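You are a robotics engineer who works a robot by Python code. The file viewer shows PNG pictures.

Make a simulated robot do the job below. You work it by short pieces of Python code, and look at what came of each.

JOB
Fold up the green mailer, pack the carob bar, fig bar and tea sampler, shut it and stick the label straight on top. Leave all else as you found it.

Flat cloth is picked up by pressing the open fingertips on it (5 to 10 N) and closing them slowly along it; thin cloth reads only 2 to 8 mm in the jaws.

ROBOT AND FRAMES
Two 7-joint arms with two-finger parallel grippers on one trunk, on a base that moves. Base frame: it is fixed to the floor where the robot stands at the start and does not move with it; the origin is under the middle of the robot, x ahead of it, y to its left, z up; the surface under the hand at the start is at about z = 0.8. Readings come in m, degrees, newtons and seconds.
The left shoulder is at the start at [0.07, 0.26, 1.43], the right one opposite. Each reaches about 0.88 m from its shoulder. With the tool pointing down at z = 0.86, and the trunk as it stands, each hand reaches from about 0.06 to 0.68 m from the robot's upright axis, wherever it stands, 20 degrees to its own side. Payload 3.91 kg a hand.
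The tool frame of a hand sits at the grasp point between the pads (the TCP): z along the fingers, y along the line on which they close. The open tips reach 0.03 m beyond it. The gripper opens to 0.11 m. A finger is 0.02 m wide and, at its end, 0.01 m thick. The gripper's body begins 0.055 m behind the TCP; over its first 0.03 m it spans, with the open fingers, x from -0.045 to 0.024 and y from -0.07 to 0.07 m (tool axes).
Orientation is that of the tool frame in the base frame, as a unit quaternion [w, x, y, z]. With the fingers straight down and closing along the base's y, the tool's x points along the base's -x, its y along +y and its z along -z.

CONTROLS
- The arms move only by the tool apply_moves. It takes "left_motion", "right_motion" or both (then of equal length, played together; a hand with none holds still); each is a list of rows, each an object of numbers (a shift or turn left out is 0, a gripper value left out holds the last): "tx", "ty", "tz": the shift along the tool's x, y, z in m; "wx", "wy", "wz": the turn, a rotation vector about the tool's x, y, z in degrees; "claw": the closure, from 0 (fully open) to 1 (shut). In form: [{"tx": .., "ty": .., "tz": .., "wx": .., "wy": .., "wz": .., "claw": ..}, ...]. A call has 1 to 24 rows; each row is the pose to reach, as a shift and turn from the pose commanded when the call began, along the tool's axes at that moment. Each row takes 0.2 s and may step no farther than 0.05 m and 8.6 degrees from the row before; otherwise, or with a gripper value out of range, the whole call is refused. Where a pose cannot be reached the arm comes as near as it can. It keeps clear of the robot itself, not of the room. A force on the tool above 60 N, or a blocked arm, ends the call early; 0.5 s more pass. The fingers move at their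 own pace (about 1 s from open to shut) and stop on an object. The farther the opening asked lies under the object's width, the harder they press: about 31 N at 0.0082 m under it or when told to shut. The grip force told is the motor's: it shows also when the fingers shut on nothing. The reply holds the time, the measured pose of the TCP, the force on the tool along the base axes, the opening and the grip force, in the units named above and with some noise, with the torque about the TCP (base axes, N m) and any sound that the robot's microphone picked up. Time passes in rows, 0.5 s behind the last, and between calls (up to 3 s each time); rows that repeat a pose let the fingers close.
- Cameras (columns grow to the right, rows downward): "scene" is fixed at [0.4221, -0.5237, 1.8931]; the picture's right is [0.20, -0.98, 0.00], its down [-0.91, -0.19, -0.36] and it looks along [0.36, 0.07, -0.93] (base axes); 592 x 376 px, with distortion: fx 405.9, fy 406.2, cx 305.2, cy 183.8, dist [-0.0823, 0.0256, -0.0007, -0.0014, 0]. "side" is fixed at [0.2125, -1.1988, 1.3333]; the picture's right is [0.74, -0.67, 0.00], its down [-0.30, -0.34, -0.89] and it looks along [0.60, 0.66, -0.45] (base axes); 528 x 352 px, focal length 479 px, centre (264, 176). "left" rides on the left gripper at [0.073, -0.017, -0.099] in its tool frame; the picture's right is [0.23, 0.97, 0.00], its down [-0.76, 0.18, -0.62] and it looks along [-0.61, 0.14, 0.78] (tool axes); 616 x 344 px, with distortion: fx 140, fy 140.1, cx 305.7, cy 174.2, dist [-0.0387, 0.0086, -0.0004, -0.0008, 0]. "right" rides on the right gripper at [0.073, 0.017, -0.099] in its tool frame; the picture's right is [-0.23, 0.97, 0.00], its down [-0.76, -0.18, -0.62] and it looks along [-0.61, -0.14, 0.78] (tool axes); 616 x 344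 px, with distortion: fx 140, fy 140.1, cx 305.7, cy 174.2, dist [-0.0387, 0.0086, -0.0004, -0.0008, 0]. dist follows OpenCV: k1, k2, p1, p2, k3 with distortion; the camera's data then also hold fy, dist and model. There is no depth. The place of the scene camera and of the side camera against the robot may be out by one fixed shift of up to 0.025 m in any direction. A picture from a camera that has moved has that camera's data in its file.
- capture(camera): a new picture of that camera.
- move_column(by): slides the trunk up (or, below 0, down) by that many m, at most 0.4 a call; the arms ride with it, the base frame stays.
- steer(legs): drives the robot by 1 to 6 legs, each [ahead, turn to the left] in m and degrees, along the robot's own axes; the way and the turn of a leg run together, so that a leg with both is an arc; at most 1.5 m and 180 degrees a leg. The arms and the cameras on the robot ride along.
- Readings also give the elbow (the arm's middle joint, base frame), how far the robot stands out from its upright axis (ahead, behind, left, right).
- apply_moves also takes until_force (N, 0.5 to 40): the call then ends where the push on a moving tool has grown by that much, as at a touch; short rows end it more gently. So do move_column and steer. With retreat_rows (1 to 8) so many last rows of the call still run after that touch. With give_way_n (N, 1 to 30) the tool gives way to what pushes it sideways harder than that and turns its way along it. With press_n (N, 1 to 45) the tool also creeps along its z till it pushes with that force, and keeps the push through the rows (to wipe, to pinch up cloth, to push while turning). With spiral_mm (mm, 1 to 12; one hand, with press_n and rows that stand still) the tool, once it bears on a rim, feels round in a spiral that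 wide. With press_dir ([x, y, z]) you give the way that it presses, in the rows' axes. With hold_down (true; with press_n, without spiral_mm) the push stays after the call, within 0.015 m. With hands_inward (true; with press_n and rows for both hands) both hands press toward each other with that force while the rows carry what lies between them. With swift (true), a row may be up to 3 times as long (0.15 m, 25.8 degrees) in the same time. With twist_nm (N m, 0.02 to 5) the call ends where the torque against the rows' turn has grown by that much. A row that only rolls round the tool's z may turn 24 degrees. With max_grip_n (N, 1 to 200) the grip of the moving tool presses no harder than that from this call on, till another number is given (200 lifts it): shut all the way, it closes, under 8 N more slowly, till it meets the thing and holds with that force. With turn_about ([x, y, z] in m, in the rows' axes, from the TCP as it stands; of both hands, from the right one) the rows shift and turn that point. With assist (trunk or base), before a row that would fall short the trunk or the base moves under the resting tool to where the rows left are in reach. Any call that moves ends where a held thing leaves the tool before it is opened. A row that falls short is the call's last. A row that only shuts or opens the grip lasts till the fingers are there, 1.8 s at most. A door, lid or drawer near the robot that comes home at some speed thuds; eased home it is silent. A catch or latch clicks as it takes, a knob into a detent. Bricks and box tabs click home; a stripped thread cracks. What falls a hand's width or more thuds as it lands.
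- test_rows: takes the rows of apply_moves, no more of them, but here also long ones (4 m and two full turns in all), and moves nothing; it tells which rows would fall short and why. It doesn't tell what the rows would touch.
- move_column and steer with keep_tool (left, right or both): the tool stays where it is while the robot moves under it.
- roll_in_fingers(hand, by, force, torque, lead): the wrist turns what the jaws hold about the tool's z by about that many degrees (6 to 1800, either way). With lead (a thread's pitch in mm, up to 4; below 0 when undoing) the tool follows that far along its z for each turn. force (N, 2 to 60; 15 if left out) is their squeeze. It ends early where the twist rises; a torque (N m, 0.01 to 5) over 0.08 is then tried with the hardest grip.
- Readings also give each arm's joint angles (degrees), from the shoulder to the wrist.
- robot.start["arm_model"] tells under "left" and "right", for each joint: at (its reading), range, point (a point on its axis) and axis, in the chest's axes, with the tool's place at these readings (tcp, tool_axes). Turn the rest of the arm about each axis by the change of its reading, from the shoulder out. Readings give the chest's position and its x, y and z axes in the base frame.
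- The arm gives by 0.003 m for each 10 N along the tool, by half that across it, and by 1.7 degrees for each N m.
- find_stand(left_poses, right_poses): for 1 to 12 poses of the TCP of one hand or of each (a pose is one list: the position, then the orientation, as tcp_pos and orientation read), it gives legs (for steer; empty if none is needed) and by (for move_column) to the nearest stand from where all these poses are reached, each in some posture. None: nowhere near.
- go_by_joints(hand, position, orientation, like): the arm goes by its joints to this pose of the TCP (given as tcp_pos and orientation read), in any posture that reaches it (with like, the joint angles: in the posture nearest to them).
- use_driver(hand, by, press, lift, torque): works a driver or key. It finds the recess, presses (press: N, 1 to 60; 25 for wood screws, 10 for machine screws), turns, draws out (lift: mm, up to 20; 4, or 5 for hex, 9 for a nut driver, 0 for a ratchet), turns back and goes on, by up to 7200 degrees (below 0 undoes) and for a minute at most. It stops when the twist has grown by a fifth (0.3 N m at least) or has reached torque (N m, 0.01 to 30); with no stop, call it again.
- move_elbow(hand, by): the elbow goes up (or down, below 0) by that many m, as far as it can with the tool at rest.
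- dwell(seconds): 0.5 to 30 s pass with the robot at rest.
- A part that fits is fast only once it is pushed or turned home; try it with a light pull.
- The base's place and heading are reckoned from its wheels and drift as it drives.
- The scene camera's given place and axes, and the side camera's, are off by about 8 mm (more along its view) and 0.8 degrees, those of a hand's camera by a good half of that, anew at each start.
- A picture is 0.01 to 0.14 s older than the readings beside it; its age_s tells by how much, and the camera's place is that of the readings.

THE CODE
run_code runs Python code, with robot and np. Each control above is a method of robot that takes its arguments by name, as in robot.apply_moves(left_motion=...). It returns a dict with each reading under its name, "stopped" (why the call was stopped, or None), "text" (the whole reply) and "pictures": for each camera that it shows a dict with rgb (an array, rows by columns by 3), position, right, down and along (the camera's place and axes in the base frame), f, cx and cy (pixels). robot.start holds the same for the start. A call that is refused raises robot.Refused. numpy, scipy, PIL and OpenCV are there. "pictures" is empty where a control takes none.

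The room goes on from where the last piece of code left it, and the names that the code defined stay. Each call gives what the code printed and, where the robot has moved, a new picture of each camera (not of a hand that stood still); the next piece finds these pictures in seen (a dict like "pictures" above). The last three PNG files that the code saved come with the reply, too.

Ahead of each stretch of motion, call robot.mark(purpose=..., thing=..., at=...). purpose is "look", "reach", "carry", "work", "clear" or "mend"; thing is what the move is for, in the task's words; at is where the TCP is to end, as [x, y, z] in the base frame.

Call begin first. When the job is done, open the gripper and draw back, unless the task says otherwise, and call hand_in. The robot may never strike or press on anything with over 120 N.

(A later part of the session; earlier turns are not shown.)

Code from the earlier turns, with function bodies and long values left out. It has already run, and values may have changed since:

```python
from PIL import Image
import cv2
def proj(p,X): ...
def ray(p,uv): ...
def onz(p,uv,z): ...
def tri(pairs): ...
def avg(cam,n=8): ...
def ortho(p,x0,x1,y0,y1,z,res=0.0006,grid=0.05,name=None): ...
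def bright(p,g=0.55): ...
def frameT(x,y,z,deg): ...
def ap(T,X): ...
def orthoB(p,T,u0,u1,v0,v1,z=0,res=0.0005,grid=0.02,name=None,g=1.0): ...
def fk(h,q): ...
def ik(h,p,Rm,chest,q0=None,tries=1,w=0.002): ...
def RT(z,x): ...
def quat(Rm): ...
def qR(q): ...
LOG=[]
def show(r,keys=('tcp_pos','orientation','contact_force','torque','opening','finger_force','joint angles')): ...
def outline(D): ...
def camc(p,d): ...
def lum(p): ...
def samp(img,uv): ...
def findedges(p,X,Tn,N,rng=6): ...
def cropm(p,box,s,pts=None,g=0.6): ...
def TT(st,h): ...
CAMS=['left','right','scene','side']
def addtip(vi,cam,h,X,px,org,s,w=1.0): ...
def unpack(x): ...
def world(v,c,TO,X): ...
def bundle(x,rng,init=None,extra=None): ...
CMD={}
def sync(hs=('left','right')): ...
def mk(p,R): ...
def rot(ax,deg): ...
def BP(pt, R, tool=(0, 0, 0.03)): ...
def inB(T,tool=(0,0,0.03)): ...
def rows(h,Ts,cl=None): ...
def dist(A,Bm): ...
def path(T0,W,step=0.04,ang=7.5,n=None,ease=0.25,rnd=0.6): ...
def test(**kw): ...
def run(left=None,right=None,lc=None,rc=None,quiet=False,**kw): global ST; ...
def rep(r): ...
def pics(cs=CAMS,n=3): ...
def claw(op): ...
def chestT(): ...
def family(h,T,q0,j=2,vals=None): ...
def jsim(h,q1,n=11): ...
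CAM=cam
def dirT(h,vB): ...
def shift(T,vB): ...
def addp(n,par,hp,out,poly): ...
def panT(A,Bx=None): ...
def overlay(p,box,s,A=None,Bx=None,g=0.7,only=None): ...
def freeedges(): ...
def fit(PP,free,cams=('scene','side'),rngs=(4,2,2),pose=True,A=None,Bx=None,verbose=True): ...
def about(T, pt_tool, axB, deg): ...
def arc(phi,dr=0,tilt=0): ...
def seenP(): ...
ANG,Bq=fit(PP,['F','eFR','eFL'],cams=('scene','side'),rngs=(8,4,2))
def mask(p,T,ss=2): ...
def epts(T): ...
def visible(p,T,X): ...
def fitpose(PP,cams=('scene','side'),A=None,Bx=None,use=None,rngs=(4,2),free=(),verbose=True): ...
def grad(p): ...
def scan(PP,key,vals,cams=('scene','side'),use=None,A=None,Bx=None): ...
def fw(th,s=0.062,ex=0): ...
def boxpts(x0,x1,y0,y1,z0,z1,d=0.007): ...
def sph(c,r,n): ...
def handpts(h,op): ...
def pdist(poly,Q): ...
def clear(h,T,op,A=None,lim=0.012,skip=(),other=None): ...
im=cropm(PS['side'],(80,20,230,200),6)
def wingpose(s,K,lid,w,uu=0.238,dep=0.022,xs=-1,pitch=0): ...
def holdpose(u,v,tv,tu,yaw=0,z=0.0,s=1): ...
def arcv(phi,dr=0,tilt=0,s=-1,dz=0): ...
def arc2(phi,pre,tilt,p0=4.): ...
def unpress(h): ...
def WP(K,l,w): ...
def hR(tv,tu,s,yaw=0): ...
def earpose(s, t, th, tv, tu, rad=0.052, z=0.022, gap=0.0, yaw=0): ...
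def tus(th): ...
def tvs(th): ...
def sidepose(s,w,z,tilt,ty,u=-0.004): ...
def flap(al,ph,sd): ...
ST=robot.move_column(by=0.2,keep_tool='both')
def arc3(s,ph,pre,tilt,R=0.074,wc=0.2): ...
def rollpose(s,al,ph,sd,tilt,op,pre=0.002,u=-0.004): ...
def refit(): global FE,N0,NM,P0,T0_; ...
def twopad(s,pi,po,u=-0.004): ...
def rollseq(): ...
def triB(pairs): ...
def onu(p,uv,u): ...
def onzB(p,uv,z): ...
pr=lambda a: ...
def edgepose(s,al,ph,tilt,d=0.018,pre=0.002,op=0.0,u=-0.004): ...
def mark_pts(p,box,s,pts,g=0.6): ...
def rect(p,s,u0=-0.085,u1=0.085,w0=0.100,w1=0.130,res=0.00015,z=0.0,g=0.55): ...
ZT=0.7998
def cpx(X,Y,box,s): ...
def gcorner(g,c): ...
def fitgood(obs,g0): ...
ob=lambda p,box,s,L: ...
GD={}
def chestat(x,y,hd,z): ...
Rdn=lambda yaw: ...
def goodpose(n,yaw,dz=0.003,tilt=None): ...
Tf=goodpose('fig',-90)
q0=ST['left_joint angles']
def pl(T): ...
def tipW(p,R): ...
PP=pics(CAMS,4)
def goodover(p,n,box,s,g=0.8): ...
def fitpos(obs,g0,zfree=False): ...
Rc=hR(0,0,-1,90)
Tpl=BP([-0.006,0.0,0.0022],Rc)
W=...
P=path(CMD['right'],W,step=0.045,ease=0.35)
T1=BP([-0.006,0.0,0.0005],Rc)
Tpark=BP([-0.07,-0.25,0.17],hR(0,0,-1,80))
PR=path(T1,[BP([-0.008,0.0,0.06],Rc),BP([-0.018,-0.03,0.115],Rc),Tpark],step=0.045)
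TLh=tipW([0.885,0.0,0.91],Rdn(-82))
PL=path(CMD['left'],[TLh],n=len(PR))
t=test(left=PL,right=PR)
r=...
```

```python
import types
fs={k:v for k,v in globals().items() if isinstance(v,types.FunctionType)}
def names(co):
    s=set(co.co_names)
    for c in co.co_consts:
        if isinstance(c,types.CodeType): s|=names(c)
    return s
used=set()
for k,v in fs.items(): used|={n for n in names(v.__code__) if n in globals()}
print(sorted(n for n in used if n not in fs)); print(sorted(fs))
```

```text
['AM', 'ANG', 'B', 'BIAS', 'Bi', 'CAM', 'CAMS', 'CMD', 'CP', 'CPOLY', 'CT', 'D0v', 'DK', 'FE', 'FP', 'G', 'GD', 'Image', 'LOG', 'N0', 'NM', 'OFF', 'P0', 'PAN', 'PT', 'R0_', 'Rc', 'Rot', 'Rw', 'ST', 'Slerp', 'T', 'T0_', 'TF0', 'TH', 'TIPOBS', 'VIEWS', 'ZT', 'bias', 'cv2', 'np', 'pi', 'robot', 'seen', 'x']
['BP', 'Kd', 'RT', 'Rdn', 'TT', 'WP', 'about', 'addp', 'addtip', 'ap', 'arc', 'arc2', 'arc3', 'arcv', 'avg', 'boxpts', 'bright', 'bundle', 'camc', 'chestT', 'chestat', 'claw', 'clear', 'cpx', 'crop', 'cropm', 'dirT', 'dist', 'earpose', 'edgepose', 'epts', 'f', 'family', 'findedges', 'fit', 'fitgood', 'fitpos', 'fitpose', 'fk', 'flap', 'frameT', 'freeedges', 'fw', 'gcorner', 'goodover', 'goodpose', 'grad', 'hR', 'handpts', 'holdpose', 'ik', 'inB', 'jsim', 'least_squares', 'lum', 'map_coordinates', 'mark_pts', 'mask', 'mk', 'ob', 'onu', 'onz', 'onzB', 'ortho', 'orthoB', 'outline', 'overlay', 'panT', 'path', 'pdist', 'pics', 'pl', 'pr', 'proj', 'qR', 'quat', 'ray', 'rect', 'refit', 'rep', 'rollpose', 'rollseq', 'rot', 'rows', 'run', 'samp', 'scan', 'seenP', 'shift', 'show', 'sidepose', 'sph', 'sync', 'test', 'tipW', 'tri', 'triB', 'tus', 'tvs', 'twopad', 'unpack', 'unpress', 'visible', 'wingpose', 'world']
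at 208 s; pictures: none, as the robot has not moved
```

```python
def Rc(p): return np.array([p['right'],p['down'],p['along']],float)
PP=pics(CAMS,3)
im=np.ascontiguousarray(cropm(PP['right'],(380,20,616,220),5,g=0.5))
bx,by,bh=ST['robot x, y, heading']
for dx,col in ((0,(255,0,0)),(-0.1,(0,255,0)),(0.1,(0,255,255))):
    for a in proj(PP['right'],np.array([[bx+dx,by,z] for z in np.arange(0.3,1.2,0.03)])):
        cv2.circle(im,(int((a[0]-380+.5)*5),int((a[1]-20+.5)*5)),2,col,-1)
Image.fromarray(im).save('a.png')
q0=ST['left_joint angles']
for ahead,turn,z in ((0.07,-40,1.413),(0.08,-45,1.413),(0.09,-40,1.413),(0.11,-35,1.413),(0.07,-40,1.35),(0.12,-30,1.35),(0.14,-30,1.413)):
    a=np.radians(bh+turn/2); x,y=bx+ahead*np.cos(a),by+ahead*np.sin(a)
    ch=chestat(x,y,bh+turn,z); q,e,m=ik('left',Tf[:3,3],Tf[:3,:3],ch,q0,tries=2)
    print(ahead,turn,z,round(x,3),round(y,3),q.round(0),round(e,1))
```

```text
0.07 -40 1.413 0.315 -0.393 [  40.   50. -137.   10.   -0.   50.   67.] 1.4
0.08 -45 1.413 0.324 -0.4 [  34.   57. -112.   16.  -20.   44.   42.] 0.0
0.09 -40 1.413 0.334 -0.399 [  42.   54. -113.   19.  -29.   39.   34.] 0.0
0.11 -35 1.413 0.355 -0.401 [  48.   53. -110.   26.  -37.   30.   27.] 0.0
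0.07 -40 1.35 0.315 -0.393 [  53.   63. -106.   33.  -44.   28.   23.] 0.0
0.12 -30 1.35 0.366 -0.398 [  66.   60. -118.   50.  -43.   18.   31.] 0.0
0.14 -30 1.413 0.385 -0.403 [  54.   54. -114.   40.  -36.   21.   31.] 0.0
at 208 s; pictures: a.png
```

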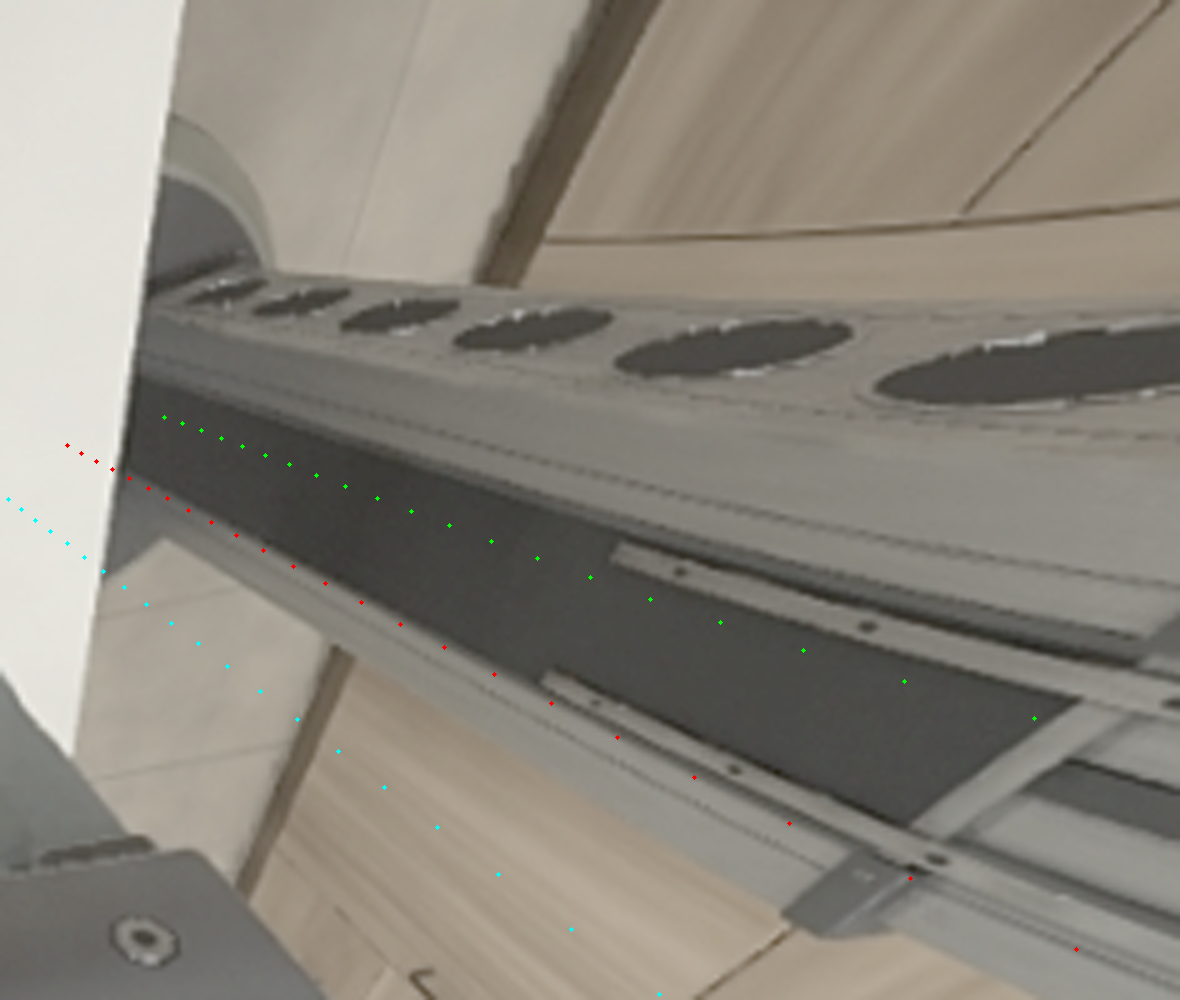

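```python
robot.mark(purpose='reach',thing='fig bar',at=[float(x) for x in Tf[:3,3]])
r=robot.steer(legs=[[0.145,-30]],keep_tool='left'); ST=r; LOG.append({a:b for a,b in r.items() if a!='pictures'})
print(r['text']); sync()
```

```text
clock: 212.8
left_tcp_pos: [0.8805, -0.0005, 0.9389]
left_orientation: [-0.001, 0.657, 0.754, 0.002]
left_contact_force: [-0.1, 0.6, -0.3]
left_torque: [0.01, 0.01, 0.0]
left_opening: 0.0755
left_finger_force: 0.0
left_joint angles: [64.0, 87.4, -113.0, 104.0, -42.1, -11.8, 47.1]
left_elbow: [0.7755, 0.1134, 1.3836]
right_tcp_pos: [0.6215, -0.8303, 1.0022]
right_orientation: [0.0, -0.462, 0.887, 0.003]
right_contact_force: [0.0, -0.1, -0.9]
right_torque: [-0.02, 0.02, -0.01]
right_opening: 0.0887
right_finger_force: 0.1
right_joint angles: [81.5, 40.6, -111.0, 117.3, -68.8, -17.3, 82.0]
right_elbow: [0.4882, -0.9999, 1.3535]
trunk travel left (down, up): [-0.922, 0.018]
robot x, y, heading: [0.3805, -0.4029, -27.6]
stands out: [0.492, 0.284, 0.7, 0.559]
chest position: [0.3848, -0.4005, 1.4099]
chest axes: [[0.8861, -0.4634, -0.0001], [0.4634, 0.8861, -0.0001], [0.0002, 0.0001, 1.0]]
at 213 s; pictures: scene, right, left, side
```

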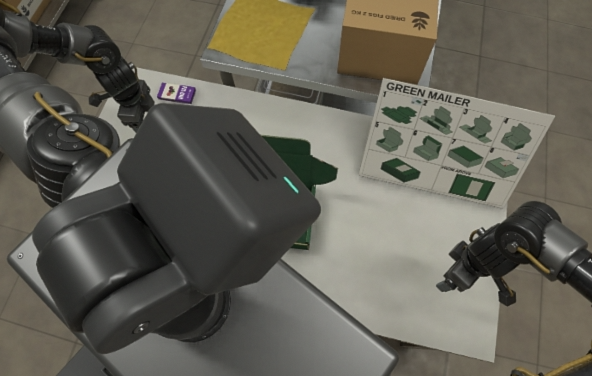

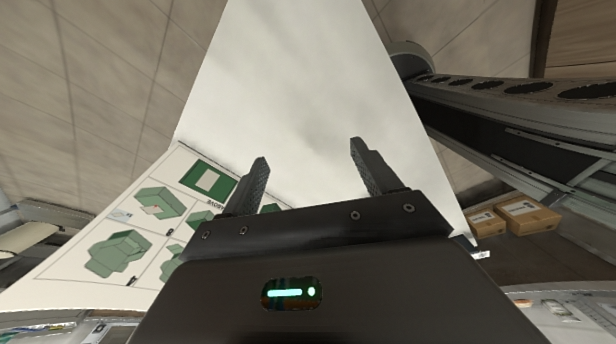

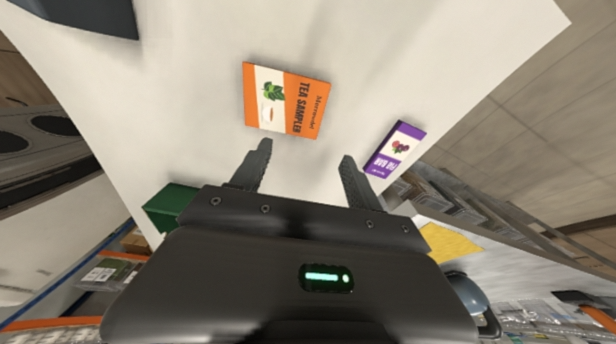

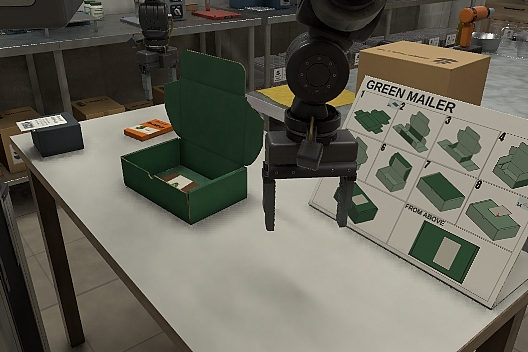

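```python
PP=pics(['left'],5)
Image.fromarray(goodover(PP['left'],'fig',(355,108,437,190),11,g=0.9)).save('a.png')
Image.fromarray(goodover(PP['left'],'tea',(232,50,342,150),9,g=0.9)).save('b.png')
```

```text
at 213 s; pictures: a.png, b.png
```

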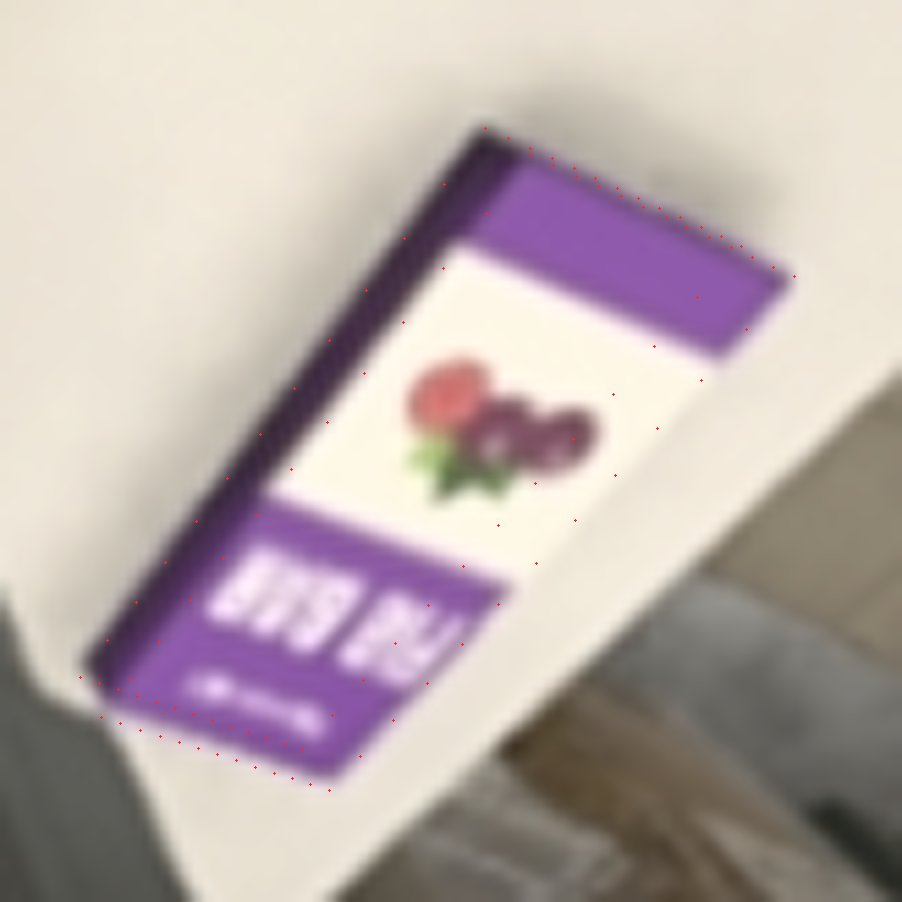

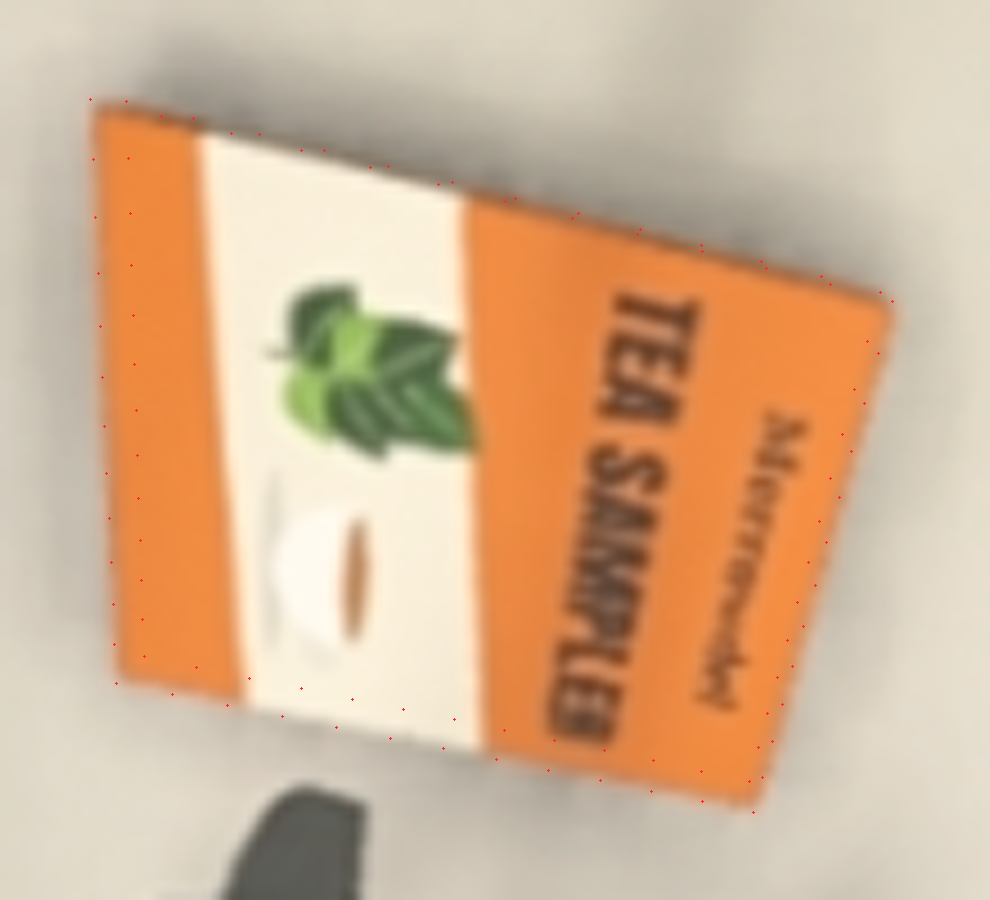

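```python
def goodcheck(p,n,hue):
    # top-face colour mask against the predicted outline, on the plane of the top face
    G=GD[n]; R=rot([0,0,1],G[2]); xs=np.arange(-.1,.1,.001); X,Y=np.meshgrid(xs,xs,indexing='ij')
    Pw=np.stack([X,Y,np.full_like(X,G[5])],-1)@R.T+np.array([G[0],G[1],ZT])
    uv=proj(p,Pw).astype(np.float32); im=cv2.remap(p['rgb'],uv[...,0],uv[...,1],cv2.INTER_LINEAR)
    hsv=cv2.cvtColor(im,cv2.COLOR_RGB2HSV); m=(abs(hsv[...,0].astype(int)-hue)<10)&(hsv[...,1]>90)&(hsv[...,2]>95)
    m=cv2.morphologyEx(m.astype(np.uint8),cv2.MORPH_OPEN,np.ones((3,3)))>0
    if m.sum()<50: return None
    ex=np.array([X[m].min()+G[3]/2,X[m].max()-G[3]/2,Y[m].min()+G[4]/2,Y[m].max()-G[4]/2])
    print(n,'edge offsets mm',(ex*1000).round(1),m.sum()); return ex
print(goodcheck(PP['left'],'fig',138),goodcheck(PP['left'],'tea',12))
GD['fig'][:2]=[1.0515,0.008]
Tf=goodpose('fig',-90,0.002); Tfh=goodpose('fig',-90,0.04)
P=path(CMD['left'],[tipW([1.02,0.007,0.868],Rdn(-88)),Tfh],step=0.045)
P2=path(Tfh,[Tf],step=0.03)
t=test(left=P+P2)
if 'every row is in reach' in t['text']:
    r=run(left=P,lc=claw(0.075))
    PP=pics(['left'],3); ex=goodcheck(PP['left'],'fig',138)
    Image.fromarray(goodover(PP['left'],'fig',(220,60,400,210),6,g=0.9)).save('a.png')
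```

```text
fig edge offsets mm [-2.6 -1.4  4.5 -0.5] 1993
tea edge offsets mm [-0.8  0.8  0.6  0.4] 6964
[-0.0026 -0.0014  0.0045 -0.0005] [-0.0008  0.0008  0.0006  0.0004]
every row is in reach
t 214.3 stopped: None ["left joints allow a turn about the tool's z of: [220.0, -360.0]"]
  left tipB [370.5 343.1  38.1] F_B [-0.5 -0.6  0. ] Tq [-0.01, 0.01, -0.01] op 0.0755 g 0.0 err [ 1.2 -1.3 -0.2] 0.3 q [  59   60 -112   50  -42   16   29]
  right tipB [-133.7 -450.1  169.8] F_B [-0.3 -0.2 -0.4] Tq [0.01, -0.03, 0.01] op 0.0887 g 0.0 err [ 2.2  0.5 -0.9] 0.2 q [  82   41 -111  117  -69  -17   82]
fig edge offsets mm [ 0.4 -0.4  3.5  0.5] 2031
at 214 s; pictures: scene, left, side, a.png
```

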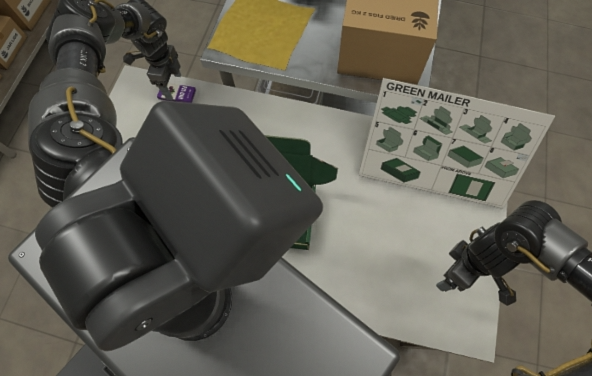

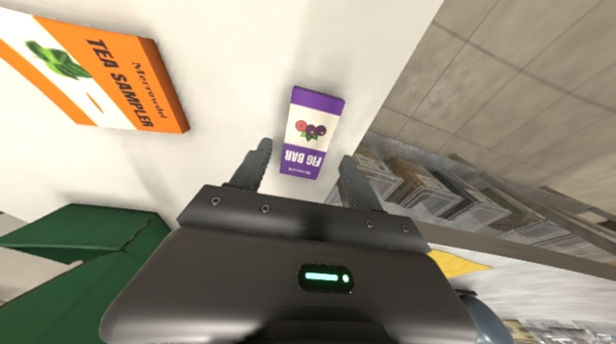

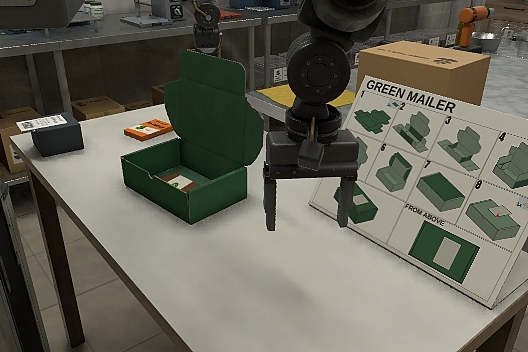

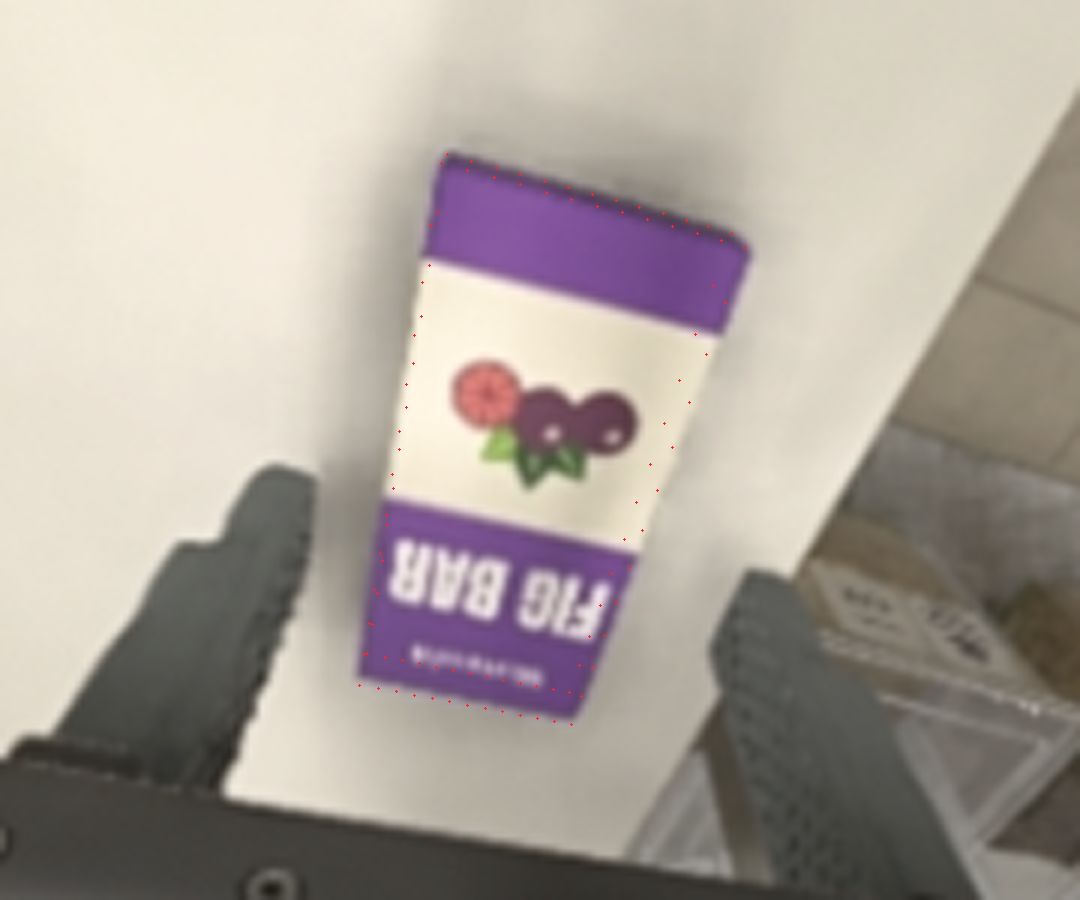

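```python
r=run(left=P2+[P2[-1]],lc=[claw(0.075)]*len(P2)+[claw(0.04)],max_grip_n=15)
print(ap(TT(r,'left'),(0,0,.03)))
if 0.048<r['left_opening']<0.058:
    Tw=tipW([0.81,-0.04,0.925],Rdn(-55))
    P=path(CMD['left'],[goodpose('fig',-90,0.04),tipW([0.96,-0.005,0.895],Rdn(-80)),Tw],step=0.045)
    t=test(left=P)
    if 'every row is in reach' in t['text']:
        robot.mark(purpose='carry',thing='fig bar',at=[float(x) for x in BP([0.003,-0.052,0.013],hR(0,0,1))[:3,3]])
        r=run(left=P)
```

```text
t 216.7 stopped: None ["left joints allow a turn about the tool's z of: [220.0, -180.0]"]
  left tipB [369.  344.3   1.8] F_B [0.5 0.4 0.8] Tq [0.04, 0.0, -0.06] op 0.0546 g 14.5 err [-0.3 -0.1  1.5] 0.3 q [  53   54 -112   39  -38   21   29]
  right tipB [-134.1 -449.8  169.9] F_B [ 0.   0.  -0.2] Tq [0.01, -0.02, -0.02] op 0.0887 g 0.0 err [ 1.8  0.8 -0.8] 0.2 q [  82   41 -111  117  -69  -17   82]
[1.0512 0.0078 0.8033]
every row is in reach
t 218.8 stopped: None ["left joints allow a turn about the tool's z of: [250.0, -90.0]"]
  left tipB [126.6 320.7 124.1] F_B [0.4 0.5 0. ] Tq [-0.01, 0.03, 0.02] op 0.0546 g 14.8 err [2.3 1.9 0.6] 0.3 q [  57   90 -109  120  -42  -23   82]
  right tipB [-133.9 -449.6  170. ] F_B [ 0.3 -0.6  0.5] Tq [-0.02, 0.02, 0.0] op 0.0887 g 0.0 err [ 2.   1.  -0.7] 0.2 q [  82   41 -111  118  -69  -17   82]
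at 219 s; pictures: scene, left, side
```

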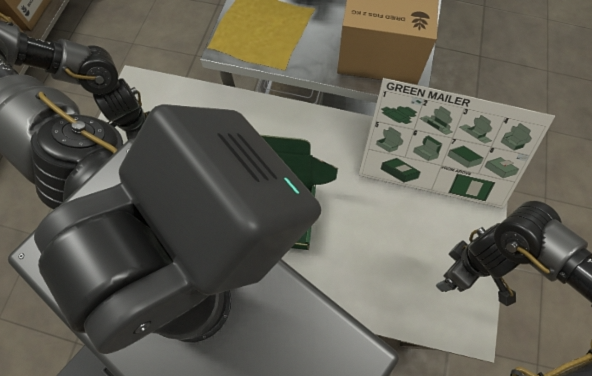

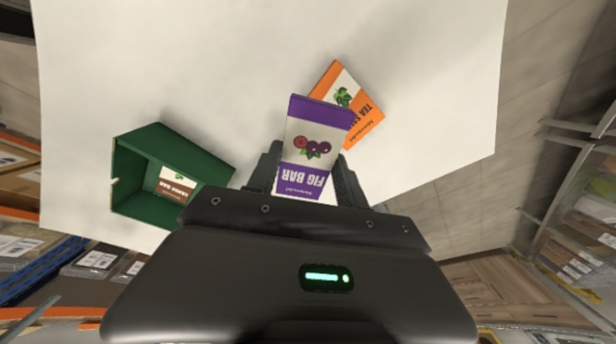

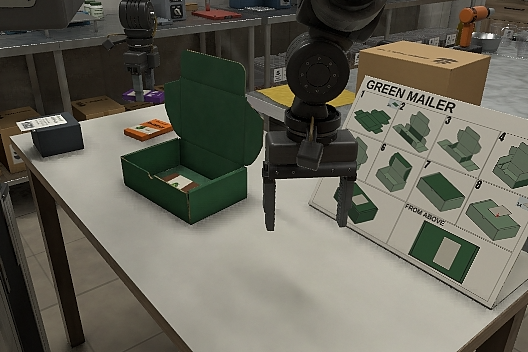

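```python
def wingpinch(s,lidf,phi,lam=15,back=0.0,K=None,a=0.2655,l=0.036):
    A=dict(ANG); n='wL' if s>0 else 'wR'; A.update({'lid':lidf,n:phi})
    if K is not None: A['K']=K
    Tw=panT(A)[n]; la=np.radians(lam)
    z=np.array([-np.cos(la),-s*np.sin(la),0]); x=np.array([-np.sin(la),s*np.cos(la),0])
    R=RT(z,x)
    return Tw@mk(np.array([a,s*(0.1125+l),-0.001])-R@[0,0,.03+back],R),A
seq=[(-2,0,0.04),(-2,0,0),(-2,30,0),(-2,60,0),(-2,92,0),(20,94,0),(40,94,0),(58,94,0)]
for x0 in (0.20,0.248):
    ch=chestat(x0,-0.372,3.5,1.413)
    for h,s,q in (('left',1,[75,32,-103,72,-67,-6,83]),('right',-1,[82,41,-111,118,-68,-17,82])):
        for lf,ph,bk in seq:
            T,A=wingpinch(s,lf,ph,back=bk); q,e,m=ik(h,T[:3,3],T[:3,:3],ch,q,w=0.02)
            print(x0,h,lf,ph,q.round(0),round(e,1),round(m),clear(h,T,0.004,A,skip=('wL','wR')) if x0==0.248 else '')
```

```text
0.2 left -2 0 [  85.   18. -102.   68.  -66.   13.   54.] 0.0 18 
0.2 left -2 0 [  81.   16. -104.   64.  -62.   12.   52.] 0.0 22 
0.2 left -2 30 [ 78.  21. -97.  79. -64.  -5.  89.] 0.0 20 
0.2 left -2 60 [ 76.  18. -94.  85. -70. -18. 125.] 0.0 14 
0.2 left -2 92 [ 75.  10. -92.  81. -80. -24. 163.] 0.0 4 
0.2 left 20 94 [ 58.  15. -84. 101. -83. -63. 171.] 13.3 1 
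0.2 left 40 94 [ 48.  14. -93. 102. -74. -95. 171.] 0.0 1 
0.2 left 58 94 [  58.    2. -135.   93.  -31. -105.  171.] 0.0 1 
0.2 right -2 0 [  89.   21. -113.   67.  -59.   22.   48.] 0.0 25 
0.2 right -2 0 [  85.   19. -114.   63.  -56.   20.   47.] 0.0 28 
0.2 right -2 30 [  83.   26. -106.   79.  -57.    2.   82.] 0.0 27 
0.2 right -2 60 [  81.   25. -102.   87.  -62.  -12.  118.] 0.0 22 
0.2 right -2 92 [  79.   19. -100.   87.  -72.  -19.  157.] 0.0 12 
0.2 right 20 94 [ 67.  23. -96. 107. -75. -57. 171.] 0.0 1 
0.2 right 40 94 [  70.   17. -127.  111.  -44.  -85.  171.] 0.0 1 
0.2 right 58 94 [  64.    5. -146.  100.  -23. -104.  171.] 11.0 1 
0.248 left -2 0 [ 83.  24. -99.  83. -67.   6.  62.] 0.0 17 []
0.248 left -2 0 [  79.   22. -100.   80.  -63.    4.   60.] 0.0 21 []
0.248 left -2 30 [ 76.  25. -96.  92. -65. -11.  96.] 0.0 19 []
0.248 left -2 60 [ 75.  21. -94.  97. -72. -22. 135.] 0.0 12 []
0.248 left -2 92 [ 73.  13. -91.  93. -83. -27. 171.] 4.3 1 []
0.248 left 20 94 [ 52.  19. -82. 110. -83. -68. 171.] 29.2 1 []
0.248 left 40 94 [  37.   16.  -84.  109.  -74. -105.  163.] 0.0 9 []
0.248 left 58 94 [  53.    3. -133.   98.  -34. -113.  171.] 0.0 1 []
0.248 right -2 0 [  87.   28. -107.   82.  -62.   12.   54.] 0.0 22 []
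0.248 right -2 0 [  83.   26. -108.   79.  -59.   11.   53.] 0.0 25 []
0.248 right -2 30 [  81.   30. -103.   92.  -59.   -5.   88.] 0.0 25 []
0.248 right -2 60 [  79.   28. -101.   99.  -65.  -17.  126.] 0.0 19 []
0.248 right -2 92 [  79.   20. -100.   98.  -76.  -23.  167.] 0.0 5 []
0.248 right 20 94 [ 56.  26. -85. 115. -83. -65. 171.] 13.1 1 []
0.248 right 40 94 [  55.   23. -109.  116.  -61.  -96.  171.] 0.0 1 []
0.248 right 58 94 [  60.    5. -146.  104.  -23. -111.  171.] 8.6 1 []
at 219 s; pictures: none, as the robot has not moved
```

```python
def wingpinch(s,lidf,phi,lam=6,back=0.0,K=None,a=0.2645,l=0.04):
    A=dict(ANG); n='wL' if s>0 else 'wR'; A.update({'lid':lidf,n:phi})
    if K is not None: A['K']=K
    Tw=panT(A)[n]; la=np.radians(lam)
    z=np.array([-np.cos(la),-s*np.sin(la),0]); x=-np.array([-np.sin(la),s*np.cos(la),0])
    R=RT(z,x)
    return Tw@mk(np.array([a,s*(0.1125+l),-0.001])-R@[0,0,.03+back],R),A
for x0 in (0.215,0.248):
    ch=chestat(x0,-0.372,3.5,1.413)
    q=[75,32,-103,72,-67,-6,83]
    for nm,T in (('figup',BP([-.005,0,.11],hR(0,0,1,-90))),('figpl',BP([-.005,0,.013],hR(0,0,1,-90))),('mid',BP([.02,0.2,.12],hR(0,0,1,-135))),('tea',goodpose('tea',-180)),('mid',BP([.02,0.2,.12],hR(0,0,1,-225))),('teaup',BP([-.005,0,.11],hR(0,0,1,-270))),('teapl',BP([-.005,0,.026],hR(0,0,1,-270)))):
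        q,e,m=ik('left',T[:3,3],T[:3,:3],ch,q,w=0.02); print(x0,nm,q.round(0),round(e,1),round(m))
    for h,s,q in (('left',1,[75,32,-103,72,-67,-6,-110]),('right',-1,[82,41,-111,80,-68,-17,-110])):
        for lf,ph,bk in seq:
            T,A=wingpinch(s,lf,ph,back=bk); q,e,m=ik(h,T[:3,3],T[:3,:3],ch,q,w=0.02)
            print(x0,h,lf,ph,q.round(0),round(e,1),round(m),clear(h,T,0.004,A,skip=('wL','wR'),lim=0.015) if x0==0.248 else '')
```

```text
0.215 figup [  73.   -9. -108.   63.  -69.   -8.   75.] 0.0 14
0.215 figpl [  63.  -15. -117.   41.  -58.   -3.   63.] 0.0 8
0.215 mid [  84.   17. -124.   87.  -54.   -4.   28.] 0.0 23
0.215 tea [  62.    8. -146.   13.  -31.   38.  -40.] 13.9 1
0.215 mid [  93.    8. -146.   90.  -35.    3.  -51.] 0.0 1
0.215 teaup [  89.  -20. -146.   72.  -35.   14.  -78.] 0.0 1
0.215 teapl [  74.  -20. -146.   54.  -39.   13.  -90.] 0.0 1
0.215 left -2 0 [  85.   14. -101.   68.  -74.    7. -123.] 0.0 10 
0.215 left -2 0 [  81.   12. -103.   65.  -70.    5. -125.] 0.0 14 
0.215 left -2 30 [ 79.  15. -97.  75. -74.  -5. -90.] 0.0 10 
0.215 left -2 60 [ 76.  14. -93.  79. -78. -12. -55.] 0.0 6 
0.215 left -2 92 [ 75.   9. -90.  76. -83. -16. -21.] 0.0 1 
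0.215 left 20 94 [ 71.  11. -98. 101. -83. -45.   7.] 0.0 1 
0.215 left 40 94 [ 37.  15. -72. 106. -79. -93. -23.] 0.1 5 
0.215 left 58 94 [  47.    8. -108.   94.  -79. -107.   12.] 0.0 5 
0.215 right -2 0 [  87.   19. -106.   68.  -71.   11. -131.] 0.0 13 
0.215 right -2 0 [  83.   17. -107.   65.  -68.    9. -132.] 0.0 16 
0.215 right -2 30 [  81.   21. -101.   76.  -71.   -1.  -98.] 0.0 13 
0.215 right -2 60 [ 78.  21. -96.  81. -75.  -9. -63.] 0.0 9 
0.215 right -2 92 [ 77.  17. -93.  81. -80. -13. -27.] 0.0 4 
0.215 right 20 94 [ 70.  23. -97. 107. -77. -46.  -6.] 0.0 7 
0.215 right 40 94 [  64.   21. -111.  112.  -67.  -78.   -1.] 0.0 17 
0.215 right 58 94 [  60.   10. -131.  102.  -63. -100.   16.] 0.0 15 
0.248 figup [  72.   -7. -107.   72.  -71.  -13.   81.] 0.0 13
0.248 figpl [  63.  -11. -115.   53.  -59.  -11.   69.] 0.0 12
0.248 mid [  82.   19. -121.   95.  -57.  -10.   31.] 0.0 26
0.248 tea [  67.   12. -146.   29.  -31.   32.  -37.] 0.1 1
0.248 mid [  94.    9. -146.   97.  -35.   -3.  -48.] 0.0 1
0.248 teaup [  91.  -20. -146.   80.  -34.    9.  -74.] 0.0 1
0.248 teapl [  76.  -20. -146.   64.  -38.    8.  -84.] 0.0 1
0.248 left -2 0 [  84.   18.  -99.   80.  -75.    3. -116.] 0.0 9 []
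0.248 left -2 0 [  81.   17. -101.   76.  -71.    1. -118.] 0.0 13 []
0.248 left -2 30 [ 78.  18. -96.  85. -74.  -8. -83.] 0.0 10 []
0.248 left -2 60 [ 76.  16. -93.  88. -79. -14. -48.] 0.0 5 []
0.248 left -2 92 [ 75.  11. -92.  86. -83. -16. -12.] 0.0 1 []
0.248 left 20 94 [  74.    9. -107.  108.  -83.  -44.   19.] 0.0 1 []
0.248 left 40 94 [  79.  -19. -146.  110.  -83.  -55.   68.] 5.0 1 []
0.248 left 58 94 [  45.   10. -111.  100.  -66. -110.    2.] 0.0 5 []
0.248 right -2 0 [  86.   23. -104.   80.  -72.    6. -124.] 0.0 12 []
0.248 right -2 0 [  83.   21. -105.   76.  -69.    4. -126.] 0.0 15 []
0.248 right -2 30 [  80.   24. -100.   85.  -71.   -4.  -91.] 0.0 13 []
0.248 right -2 60 [ 78.  23. -96.  90. -75. -11. -56.] 0.0 9 []
0.248 right -2 92 [ 76.  19. -94.  90. -81. -15. -20.] 0.0 3 []
0.248 right 20 94 [  71.   21. -100.  113.  -81.  -48.    4.] 0.0 3 []
0.248 right 40 94 [ 44.  26. -87. 116. -75. -88. -15.] 0.1 9 []
0.248 right 58 94 [  48.   16. -115.  103.  -79. -110.   17.] 0.0 5 []
at 219 s; pictures: none, as the robot has not moved
```

```python
r=robot.steer(legs=[[-0.14,30]],keep_tool='left'); ST=r; LOG.append({a:b for a,b in r.items() if a!='pictures'})
print(r['text']); sync()
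PP=pics(CAMS,4)
A2,Bq=fitpose(PP,('scene','side'),ANG,free=('K','lid','wL','wR','F'))
A3,Bl=fitpose(PP,('left',),ANG,use=['floor','F','sL','K','wL'])
goodcheck(PP['left'],'tea',12)
Image.fromarray(np.asarray(overlay(PP['left'],(60,80,300,300),4))).save('a.png')
```

```text
clock: 224.4
left_tcp_pos: [0.8098, -0.035, 0.9556]
left_orientation: [-0.001, 0.459, 0.889, -0.002]
left_contact_force: [-0.5, 0.5, -0.9]
left_torque: [0.0, 0.03, 0.03]
left_opening: 0.0546
left_finger_force: 14.6
left_joint angles: [75.8, 30.7, -104.0, 69.0, -65.7, -3.8, 71.5]
left_elbow: [0.6253, 0.074, 1.319]
right_tcp_pos: [0.6736, -0.6213, 1.0019]
right_orientation: [-0.002, -0.679, 0.734, 0.003]
right_contact_force: [-0.1, -0.2, -0.2]
right_torque: [-0.02, -0.03, 0.04]
right_opening: 0.0887
right_finger_force: 0.1
right_joint angles: [81.3, 40.8, -110.5, 117.4, -69.3, -17.3, 81.8]
right_elbow: [0.6429, -0.8369, 1.3565]
trunk travel left (down, up): [-0.921, 0.019]
robot x, y, heading: [0.2523, -0.3716, 2.9]
stands out: [0.635, 0.284, 0.505, 0.561]
chest position: [0.2516, -0.3709, 1.4102]
chest axes: [[0.9988, 0.0492, -0.0003], [-0.0492, 0.9988, 0.0], [0.0003, 0.0, 1.0]]
('scene', 'side') shift [-0.51  0.03 -0.07] {'K': (87.3, 11), 'lid': (-1.3, 0), 'wL': (0.0, 13), 'wR': (11.6, 14), 'F': (87.4, 17)} med 0.78 mean -0.26 [117, 64]
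('left',) shift [ 3.74 12.56  0.44] {} med 0.65 mean 0.41 [53]
tea edge offsets mm [ -3.8  -1.2 -48.4   4.4] 4696
at 224 s; pictures: scene, right, side, a.png
```

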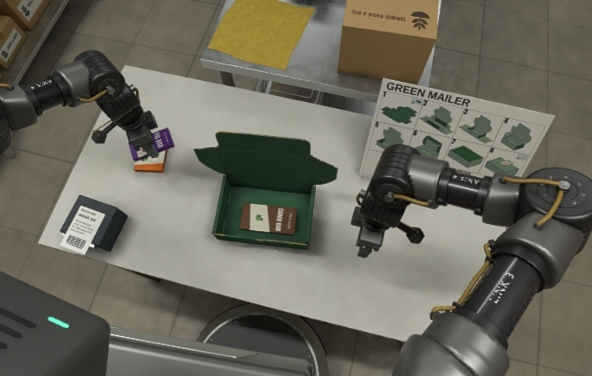

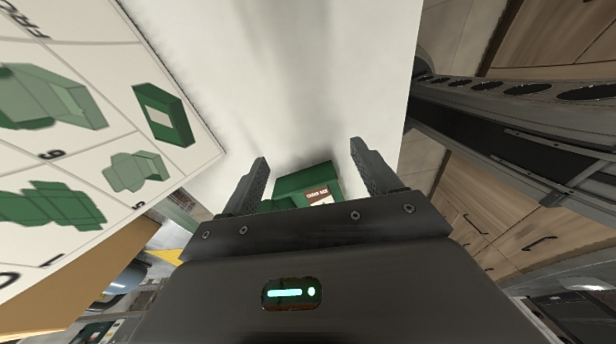

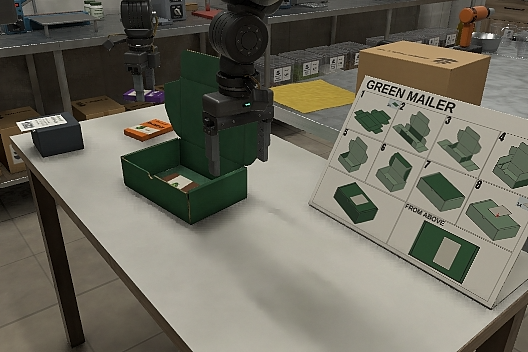

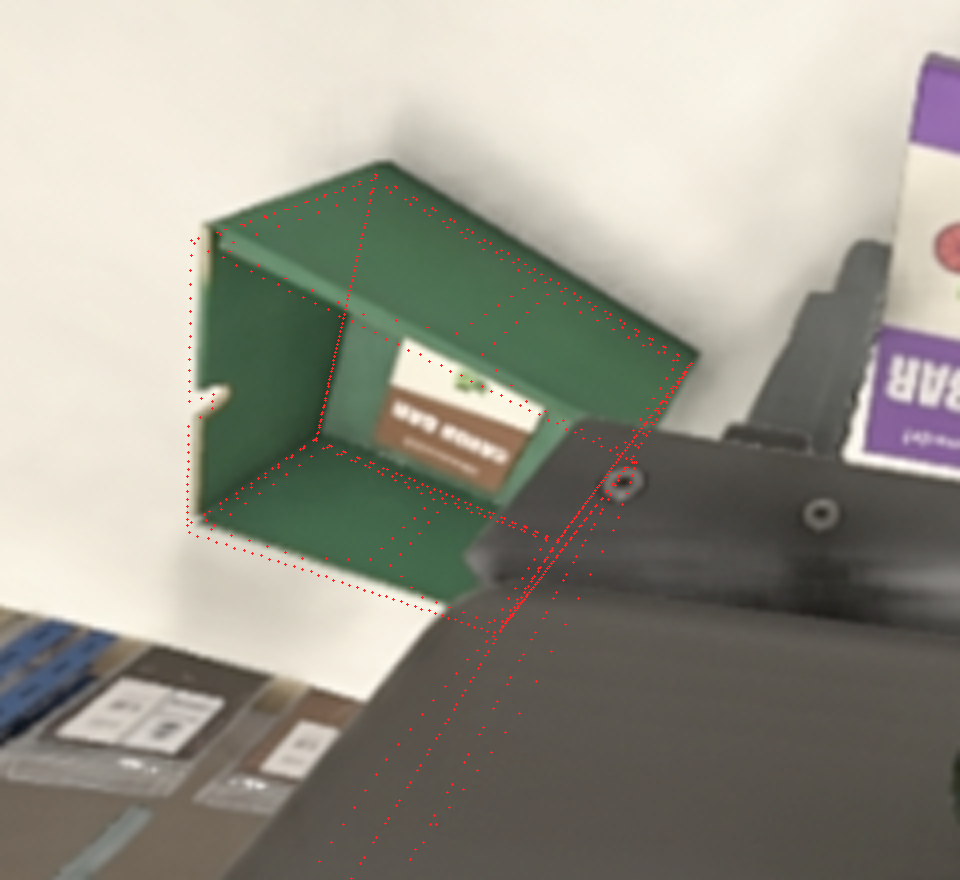

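```python
def handover(p,h,box,s,D=np.eye(4),g=0.6):
    T=D@TT(ST,h); op=ST[h+'_opening']; pts=[]
    for sg in (1,-1):
        for x in (-.01,.01):
            for y in (op/2,op/2+.01):
                pts+=[[x,sg*y,z] for z in np.arange(0.03,0.004,-0.005)]
    im=np.ascontiguousarray(cropm(p,box,s,g=g))
    for a in proj(p,ap(T,np.array(pts))): cv2.circle(im,(int((a[0]-box[0]+.5)*s),int((a[1]-box[1]+.5)*s)),1,(255,40,40),-1)
    return im
Image.fromarray(handover(PP['side'],'right',(190,120,290,190),11)).save('a.png')
Image.fromarray(np.hstack([handover(PP['scene'],'right',(335,205,395,270),11),handover(PP['scene'],'left',(120,110,180,175),11)])).save('b.png')
Image.fromarray(np.asarray(overlay(PP['right'],(250,140,370,230),9))).save('c.png')
print(CAM)
```

```text
{'left': array([-0.0003, -0.0013, -0.0025, -0.0007,  0.005 ,  0.0057]), 'right': array([-0.0016, -0.0006,  0.0014,  0.0027,  0.0025,  0.    ]), 'scene': array([ 0.0147,  0.0016,  0.0114,  0.0084,  0.0038, -0.0044]), 'side': array([ 0.0082,  0.0085, -0.0076, -0.0015,  0.0103,  0.0139])}
at 224 s; pictures: a.png, b.png, c.png
```

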